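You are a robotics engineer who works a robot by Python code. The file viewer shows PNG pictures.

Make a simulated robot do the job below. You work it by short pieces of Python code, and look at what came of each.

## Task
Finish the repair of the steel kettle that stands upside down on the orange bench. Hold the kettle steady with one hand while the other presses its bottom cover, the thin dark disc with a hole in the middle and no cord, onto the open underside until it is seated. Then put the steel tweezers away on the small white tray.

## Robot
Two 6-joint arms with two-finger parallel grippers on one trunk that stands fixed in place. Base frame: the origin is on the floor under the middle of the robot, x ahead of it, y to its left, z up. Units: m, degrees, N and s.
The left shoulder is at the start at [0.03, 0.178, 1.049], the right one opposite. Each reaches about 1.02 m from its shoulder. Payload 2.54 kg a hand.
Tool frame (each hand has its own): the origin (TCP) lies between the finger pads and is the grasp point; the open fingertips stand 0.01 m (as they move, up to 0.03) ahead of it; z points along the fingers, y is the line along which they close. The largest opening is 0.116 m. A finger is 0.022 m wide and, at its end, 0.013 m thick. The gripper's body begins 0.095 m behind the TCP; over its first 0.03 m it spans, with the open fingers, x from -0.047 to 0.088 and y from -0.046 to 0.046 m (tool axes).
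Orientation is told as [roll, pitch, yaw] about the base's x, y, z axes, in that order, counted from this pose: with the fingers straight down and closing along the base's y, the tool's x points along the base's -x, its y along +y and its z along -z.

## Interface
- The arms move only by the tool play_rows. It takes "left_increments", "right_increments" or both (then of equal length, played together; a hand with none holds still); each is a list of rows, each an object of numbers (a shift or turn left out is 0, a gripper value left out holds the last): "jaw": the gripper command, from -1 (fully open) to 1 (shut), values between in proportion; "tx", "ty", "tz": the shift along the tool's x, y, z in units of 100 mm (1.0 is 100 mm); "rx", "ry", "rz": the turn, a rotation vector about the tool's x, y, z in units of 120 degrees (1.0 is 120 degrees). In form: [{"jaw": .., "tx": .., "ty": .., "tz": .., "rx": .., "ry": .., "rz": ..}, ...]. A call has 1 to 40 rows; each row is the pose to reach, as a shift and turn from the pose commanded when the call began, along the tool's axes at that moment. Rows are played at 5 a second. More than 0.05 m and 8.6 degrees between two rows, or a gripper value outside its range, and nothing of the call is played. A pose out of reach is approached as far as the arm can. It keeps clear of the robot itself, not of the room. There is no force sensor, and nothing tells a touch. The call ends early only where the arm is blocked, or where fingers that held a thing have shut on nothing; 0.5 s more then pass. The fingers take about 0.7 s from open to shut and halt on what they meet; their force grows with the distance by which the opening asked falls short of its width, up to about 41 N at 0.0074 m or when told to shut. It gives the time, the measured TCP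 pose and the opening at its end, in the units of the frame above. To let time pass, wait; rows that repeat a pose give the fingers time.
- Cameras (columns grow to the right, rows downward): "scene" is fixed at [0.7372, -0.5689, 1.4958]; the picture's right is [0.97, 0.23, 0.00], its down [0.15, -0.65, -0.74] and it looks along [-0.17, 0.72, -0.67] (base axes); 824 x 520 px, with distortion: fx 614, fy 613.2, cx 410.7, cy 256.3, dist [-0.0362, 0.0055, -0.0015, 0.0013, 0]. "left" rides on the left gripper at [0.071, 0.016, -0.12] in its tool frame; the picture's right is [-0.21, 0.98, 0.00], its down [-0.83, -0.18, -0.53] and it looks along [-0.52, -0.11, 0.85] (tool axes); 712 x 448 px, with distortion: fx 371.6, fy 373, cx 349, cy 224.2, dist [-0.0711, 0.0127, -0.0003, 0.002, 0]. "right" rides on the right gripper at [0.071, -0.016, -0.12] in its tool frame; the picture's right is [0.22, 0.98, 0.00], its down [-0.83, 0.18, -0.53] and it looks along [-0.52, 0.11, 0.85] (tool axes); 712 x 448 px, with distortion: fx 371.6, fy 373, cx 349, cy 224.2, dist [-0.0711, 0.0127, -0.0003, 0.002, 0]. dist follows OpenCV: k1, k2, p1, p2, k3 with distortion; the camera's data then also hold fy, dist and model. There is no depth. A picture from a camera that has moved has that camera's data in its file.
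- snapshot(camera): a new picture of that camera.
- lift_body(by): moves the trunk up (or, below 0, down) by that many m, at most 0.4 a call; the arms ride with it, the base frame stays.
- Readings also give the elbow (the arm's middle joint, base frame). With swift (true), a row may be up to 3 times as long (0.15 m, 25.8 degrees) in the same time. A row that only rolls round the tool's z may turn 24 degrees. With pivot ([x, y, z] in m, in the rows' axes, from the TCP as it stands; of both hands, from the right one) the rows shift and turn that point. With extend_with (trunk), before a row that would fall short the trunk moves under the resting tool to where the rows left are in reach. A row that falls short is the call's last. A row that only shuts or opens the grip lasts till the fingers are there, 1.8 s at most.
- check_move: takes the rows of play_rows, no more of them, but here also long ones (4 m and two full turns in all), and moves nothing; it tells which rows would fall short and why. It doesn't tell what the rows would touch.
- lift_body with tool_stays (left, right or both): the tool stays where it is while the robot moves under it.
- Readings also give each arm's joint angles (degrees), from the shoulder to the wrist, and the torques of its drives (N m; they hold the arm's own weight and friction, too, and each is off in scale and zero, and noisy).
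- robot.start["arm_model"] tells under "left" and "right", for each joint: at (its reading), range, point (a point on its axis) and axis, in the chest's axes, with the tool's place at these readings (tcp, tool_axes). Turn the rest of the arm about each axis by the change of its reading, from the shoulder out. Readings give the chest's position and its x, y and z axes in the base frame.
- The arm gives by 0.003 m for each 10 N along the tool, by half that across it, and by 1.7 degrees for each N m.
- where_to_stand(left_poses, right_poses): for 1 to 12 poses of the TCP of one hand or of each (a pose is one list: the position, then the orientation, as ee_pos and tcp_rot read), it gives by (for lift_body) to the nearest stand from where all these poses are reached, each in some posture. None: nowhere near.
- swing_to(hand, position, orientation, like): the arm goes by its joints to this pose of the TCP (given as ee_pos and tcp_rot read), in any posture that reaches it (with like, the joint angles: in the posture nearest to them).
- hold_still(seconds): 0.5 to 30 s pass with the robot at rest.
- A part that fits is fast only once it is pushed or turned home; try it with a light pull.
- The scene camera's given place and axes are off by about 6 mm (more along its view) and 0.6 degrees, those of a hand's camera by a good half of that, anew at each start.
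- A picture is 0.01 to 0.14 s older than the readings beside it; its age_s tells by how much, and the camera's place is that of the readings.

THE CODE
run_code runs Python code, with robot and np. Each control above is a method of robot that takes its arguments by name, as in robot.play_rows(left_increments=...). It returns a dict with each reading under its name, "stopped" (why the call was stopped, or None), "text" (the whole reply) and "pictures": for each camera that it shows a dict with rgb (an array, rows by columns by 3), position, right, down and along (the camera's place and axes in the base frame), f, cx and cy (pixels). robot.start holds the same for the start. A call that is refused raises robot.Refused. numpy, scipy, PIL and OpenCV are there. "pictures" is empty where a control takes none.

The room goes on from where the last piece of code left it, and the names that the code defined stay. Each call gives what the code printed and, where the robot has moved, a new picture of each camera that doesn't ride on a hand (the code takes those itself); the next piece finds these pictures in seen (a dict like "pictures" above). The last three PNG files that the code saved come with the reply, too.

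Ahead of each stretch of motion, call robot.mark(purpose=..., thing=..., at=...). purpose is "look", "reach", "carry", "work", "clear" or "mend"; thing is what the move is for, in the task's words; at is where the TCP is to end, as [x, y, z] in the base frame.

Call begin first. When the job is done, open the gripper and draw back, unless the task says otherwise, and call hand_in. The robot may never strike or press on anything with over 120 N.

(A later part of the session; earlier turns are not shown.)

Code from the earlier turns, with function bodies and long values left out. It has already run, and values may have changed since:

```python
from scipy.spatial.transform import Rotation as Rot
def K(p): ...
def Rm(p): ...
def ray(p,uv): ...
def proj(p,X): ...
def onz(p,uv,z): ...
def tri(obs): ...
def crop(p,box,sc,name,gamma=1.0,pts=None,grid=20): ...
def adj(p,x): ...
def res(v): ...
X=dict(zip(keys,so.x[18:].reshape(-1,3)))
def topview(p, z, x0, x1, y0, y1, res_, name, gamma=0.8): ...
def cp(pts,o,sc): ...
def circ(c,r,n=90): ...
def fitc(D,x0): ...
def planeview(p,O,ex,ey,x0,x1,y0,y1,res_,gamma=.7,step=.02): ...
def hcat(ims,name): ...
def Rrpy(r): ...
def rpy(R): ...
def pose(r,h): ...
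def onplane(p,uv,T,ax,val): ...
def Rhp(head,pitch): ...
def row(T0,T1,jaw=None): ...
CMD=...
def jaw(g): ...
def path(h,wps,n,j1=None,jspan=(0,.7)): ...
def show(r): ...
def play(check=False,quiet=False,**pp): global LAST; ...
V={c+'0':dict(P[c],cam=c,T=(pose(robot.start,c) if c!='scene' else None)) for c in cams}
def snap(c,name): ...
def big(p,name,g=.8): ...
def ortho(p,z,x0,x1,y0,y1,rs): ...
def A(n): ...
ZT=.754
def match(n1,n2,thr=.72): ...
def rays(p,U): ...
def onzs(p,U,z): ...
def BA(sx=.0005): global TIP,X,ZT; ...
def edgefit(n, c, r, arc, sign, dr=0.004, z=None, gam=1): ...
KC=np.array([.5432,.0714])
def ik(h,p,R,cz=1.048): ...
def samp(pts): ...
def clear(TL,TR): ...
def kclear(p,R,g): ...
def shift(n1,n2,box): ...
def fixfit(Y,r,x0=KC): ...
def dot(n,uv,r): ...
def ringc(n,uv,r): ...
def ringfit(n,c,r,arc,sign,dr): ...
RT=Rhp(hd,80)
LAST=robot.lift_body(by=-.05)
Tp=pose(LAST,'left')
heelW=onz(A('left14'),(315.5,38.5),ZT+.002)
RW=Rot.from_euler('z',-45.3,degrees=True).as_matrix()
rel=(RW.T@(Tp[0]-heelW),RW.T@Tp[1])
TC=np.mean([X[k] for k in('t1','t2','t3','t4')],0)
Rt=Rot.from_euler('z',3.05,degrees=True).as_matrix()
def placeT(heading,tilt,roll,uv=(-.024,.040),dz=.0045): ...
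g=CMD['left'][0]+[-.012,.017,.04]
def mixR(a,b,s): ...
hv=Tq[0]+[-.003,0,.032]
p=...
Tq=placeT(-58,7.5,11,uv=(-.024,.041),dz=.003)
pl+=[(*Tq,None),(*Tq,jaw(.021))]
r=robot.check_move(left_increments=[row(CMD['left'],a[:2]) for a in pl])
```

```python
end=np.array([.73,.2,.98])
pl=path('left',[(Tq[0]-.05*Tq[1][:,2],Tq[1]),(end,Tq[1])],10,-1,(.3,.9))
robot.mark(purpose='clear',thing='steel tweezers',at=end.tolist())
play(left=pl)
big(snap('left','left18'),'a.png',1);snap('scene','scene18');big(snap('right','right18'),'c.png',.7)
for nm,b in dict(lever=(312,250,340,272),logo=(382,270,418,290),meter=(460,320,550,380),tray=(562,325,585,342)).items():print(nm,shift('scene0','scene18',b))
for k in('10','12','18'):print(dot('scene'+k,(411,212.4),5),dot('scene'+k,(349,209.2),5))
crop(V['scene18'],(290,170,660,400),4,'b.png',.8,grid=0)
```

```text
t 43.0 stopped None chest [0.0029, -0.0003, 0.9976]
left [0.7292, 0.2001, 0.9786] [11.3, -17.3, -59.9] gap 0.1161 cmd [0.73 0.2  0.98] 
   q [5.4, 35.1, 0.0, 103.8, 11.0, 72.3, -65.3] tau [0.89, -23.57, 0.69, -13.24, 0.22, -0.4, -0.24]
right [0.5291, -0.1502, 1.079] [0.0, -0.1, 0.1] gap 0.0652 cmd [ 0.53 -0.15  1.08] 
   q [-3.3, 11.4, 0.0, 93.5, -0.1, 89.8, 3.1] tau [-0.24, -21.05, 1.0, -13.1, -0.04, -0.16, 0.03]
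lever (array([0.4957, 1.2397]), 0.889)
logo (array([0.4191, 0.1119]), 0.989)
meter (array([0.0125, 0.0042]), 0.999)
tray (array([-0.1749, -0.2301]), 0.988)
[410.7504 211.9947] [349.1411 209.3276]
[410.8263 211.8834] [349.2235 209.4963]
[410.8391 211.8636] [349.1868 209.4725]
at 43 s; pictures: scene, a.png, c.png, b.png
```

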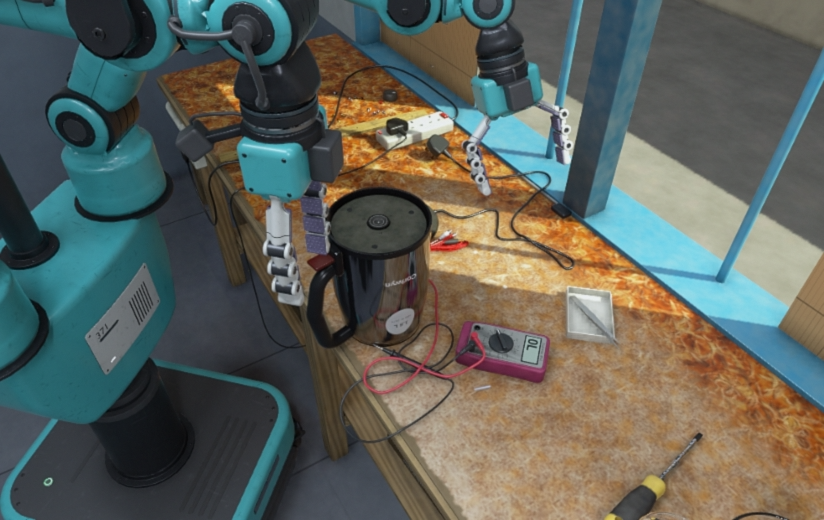

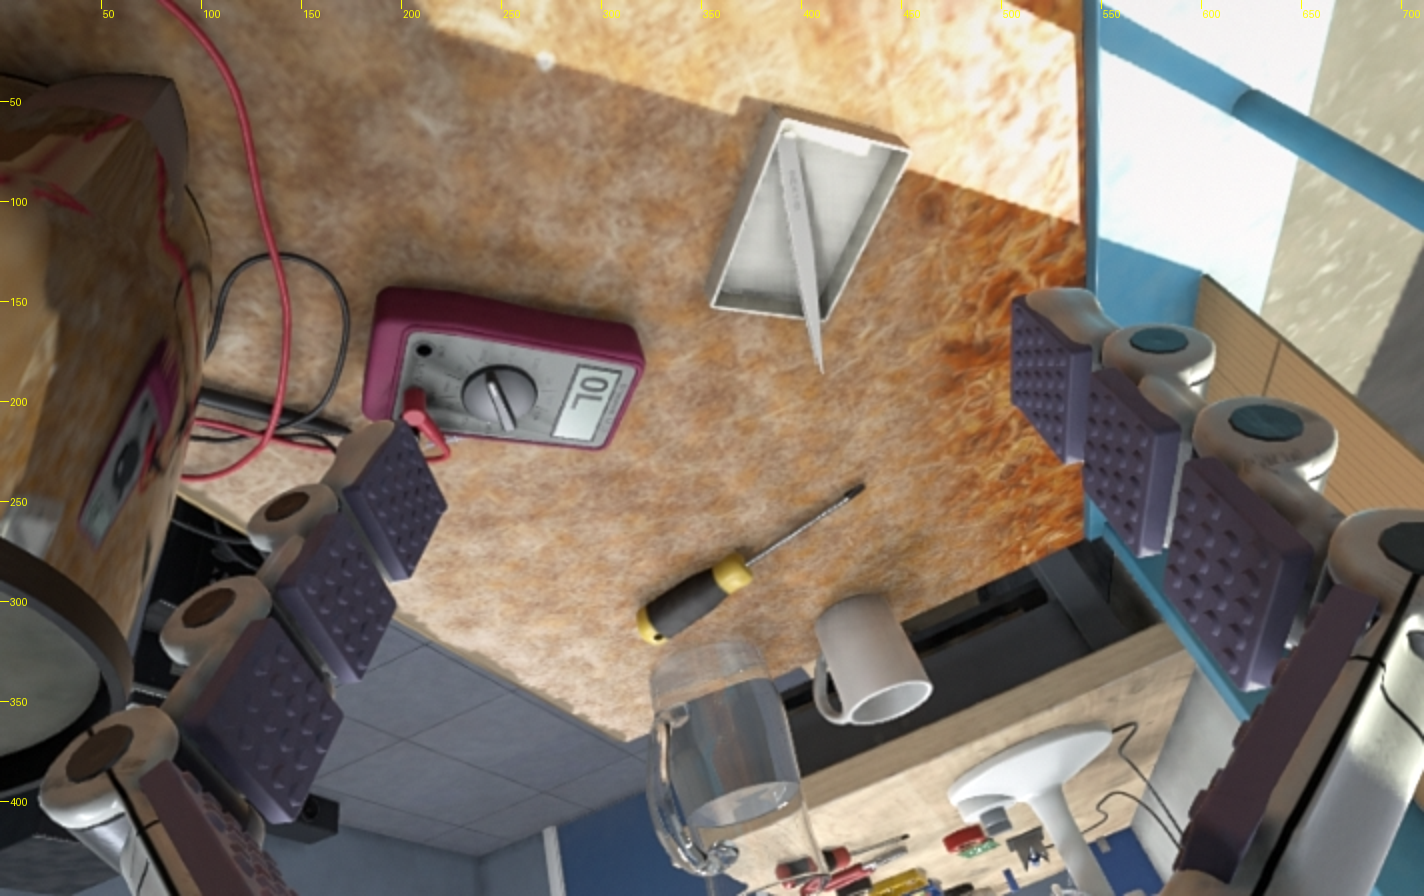

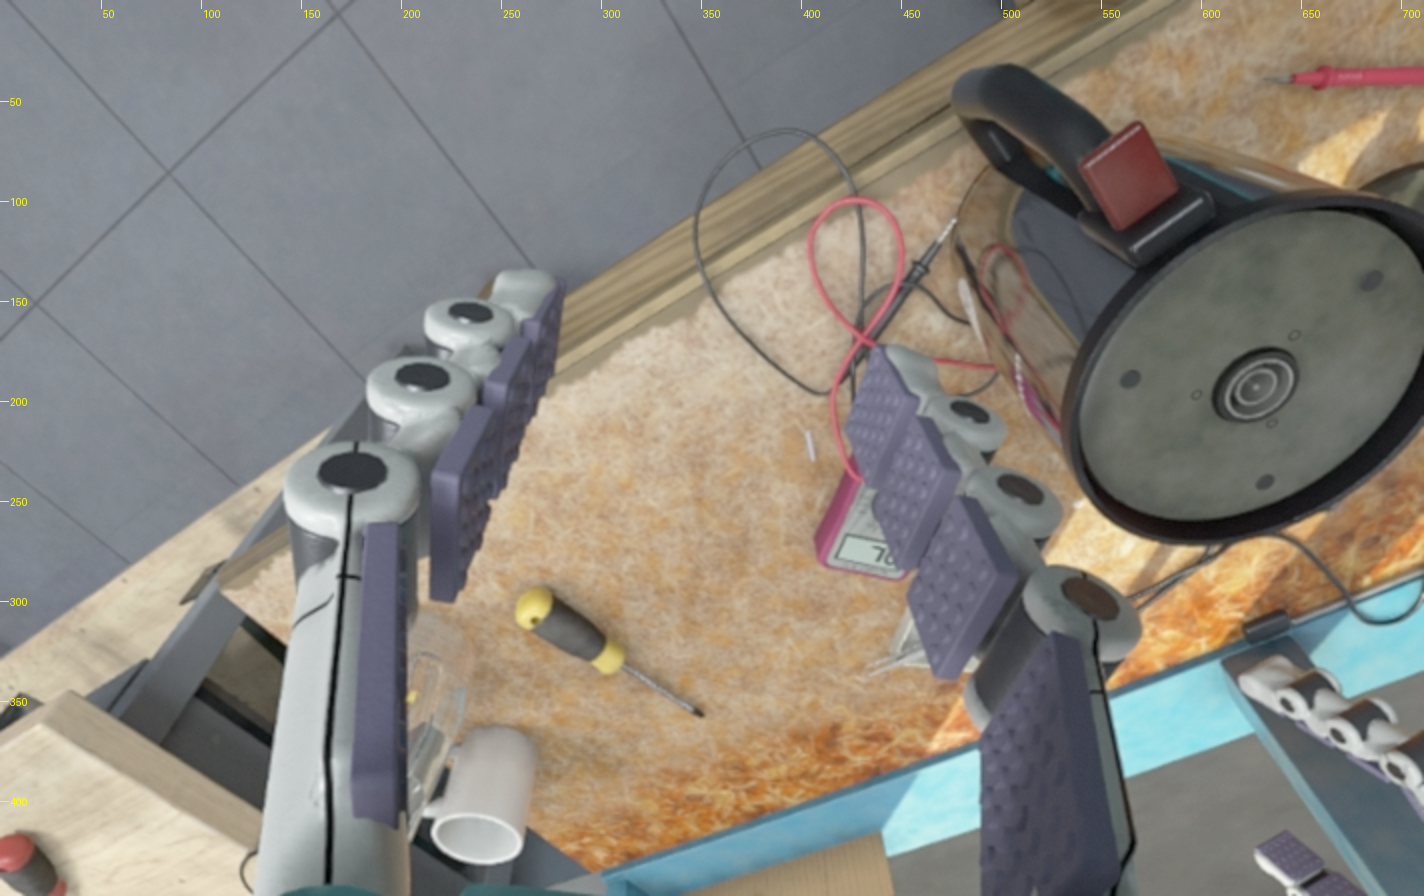

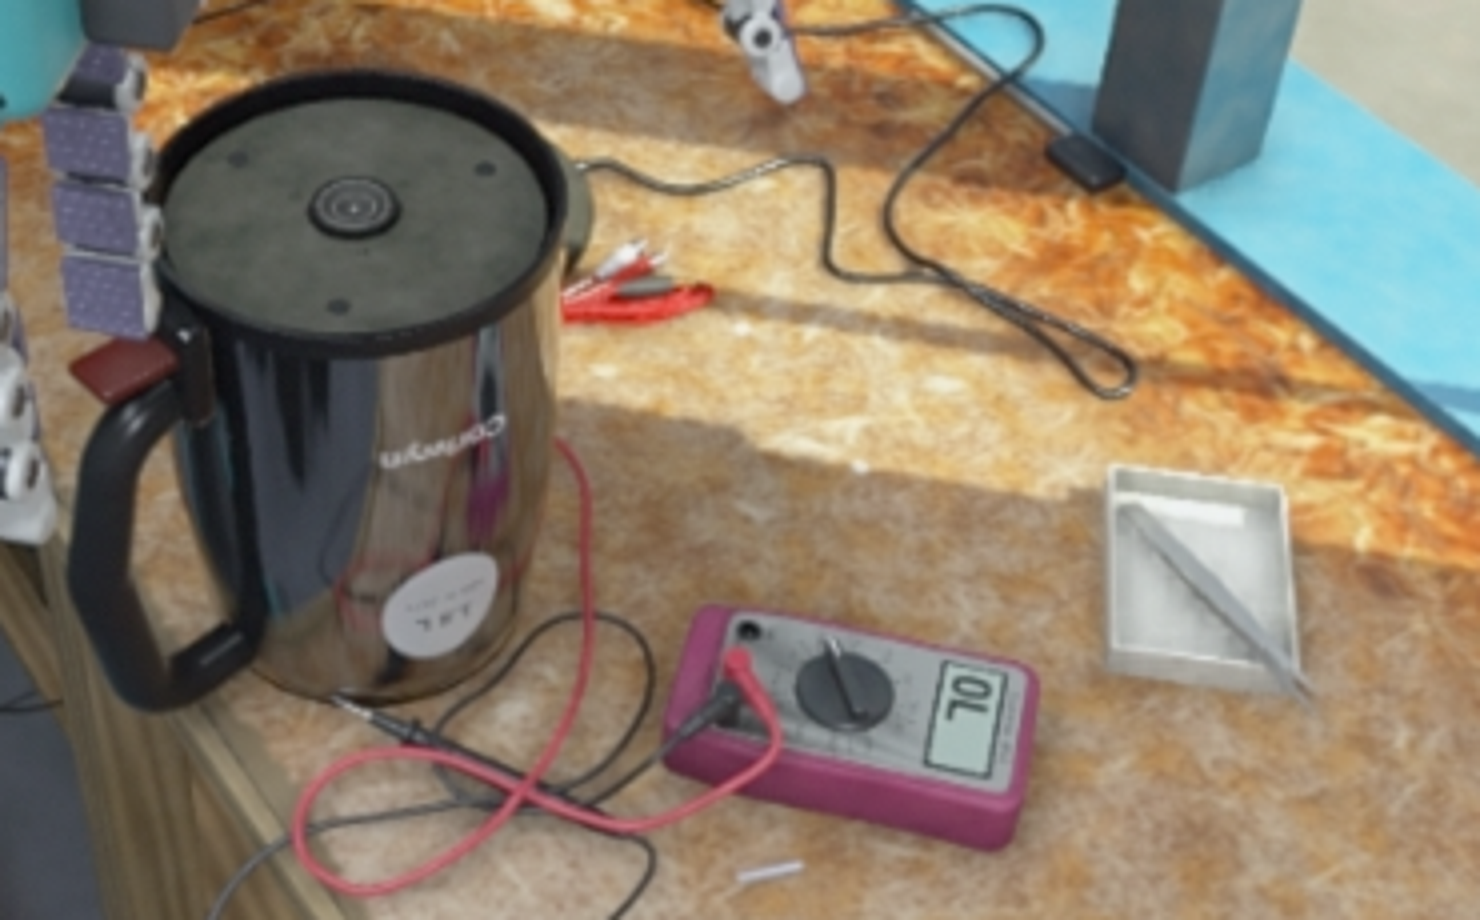

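Request:
hand_in()

```text
Handed in.
```

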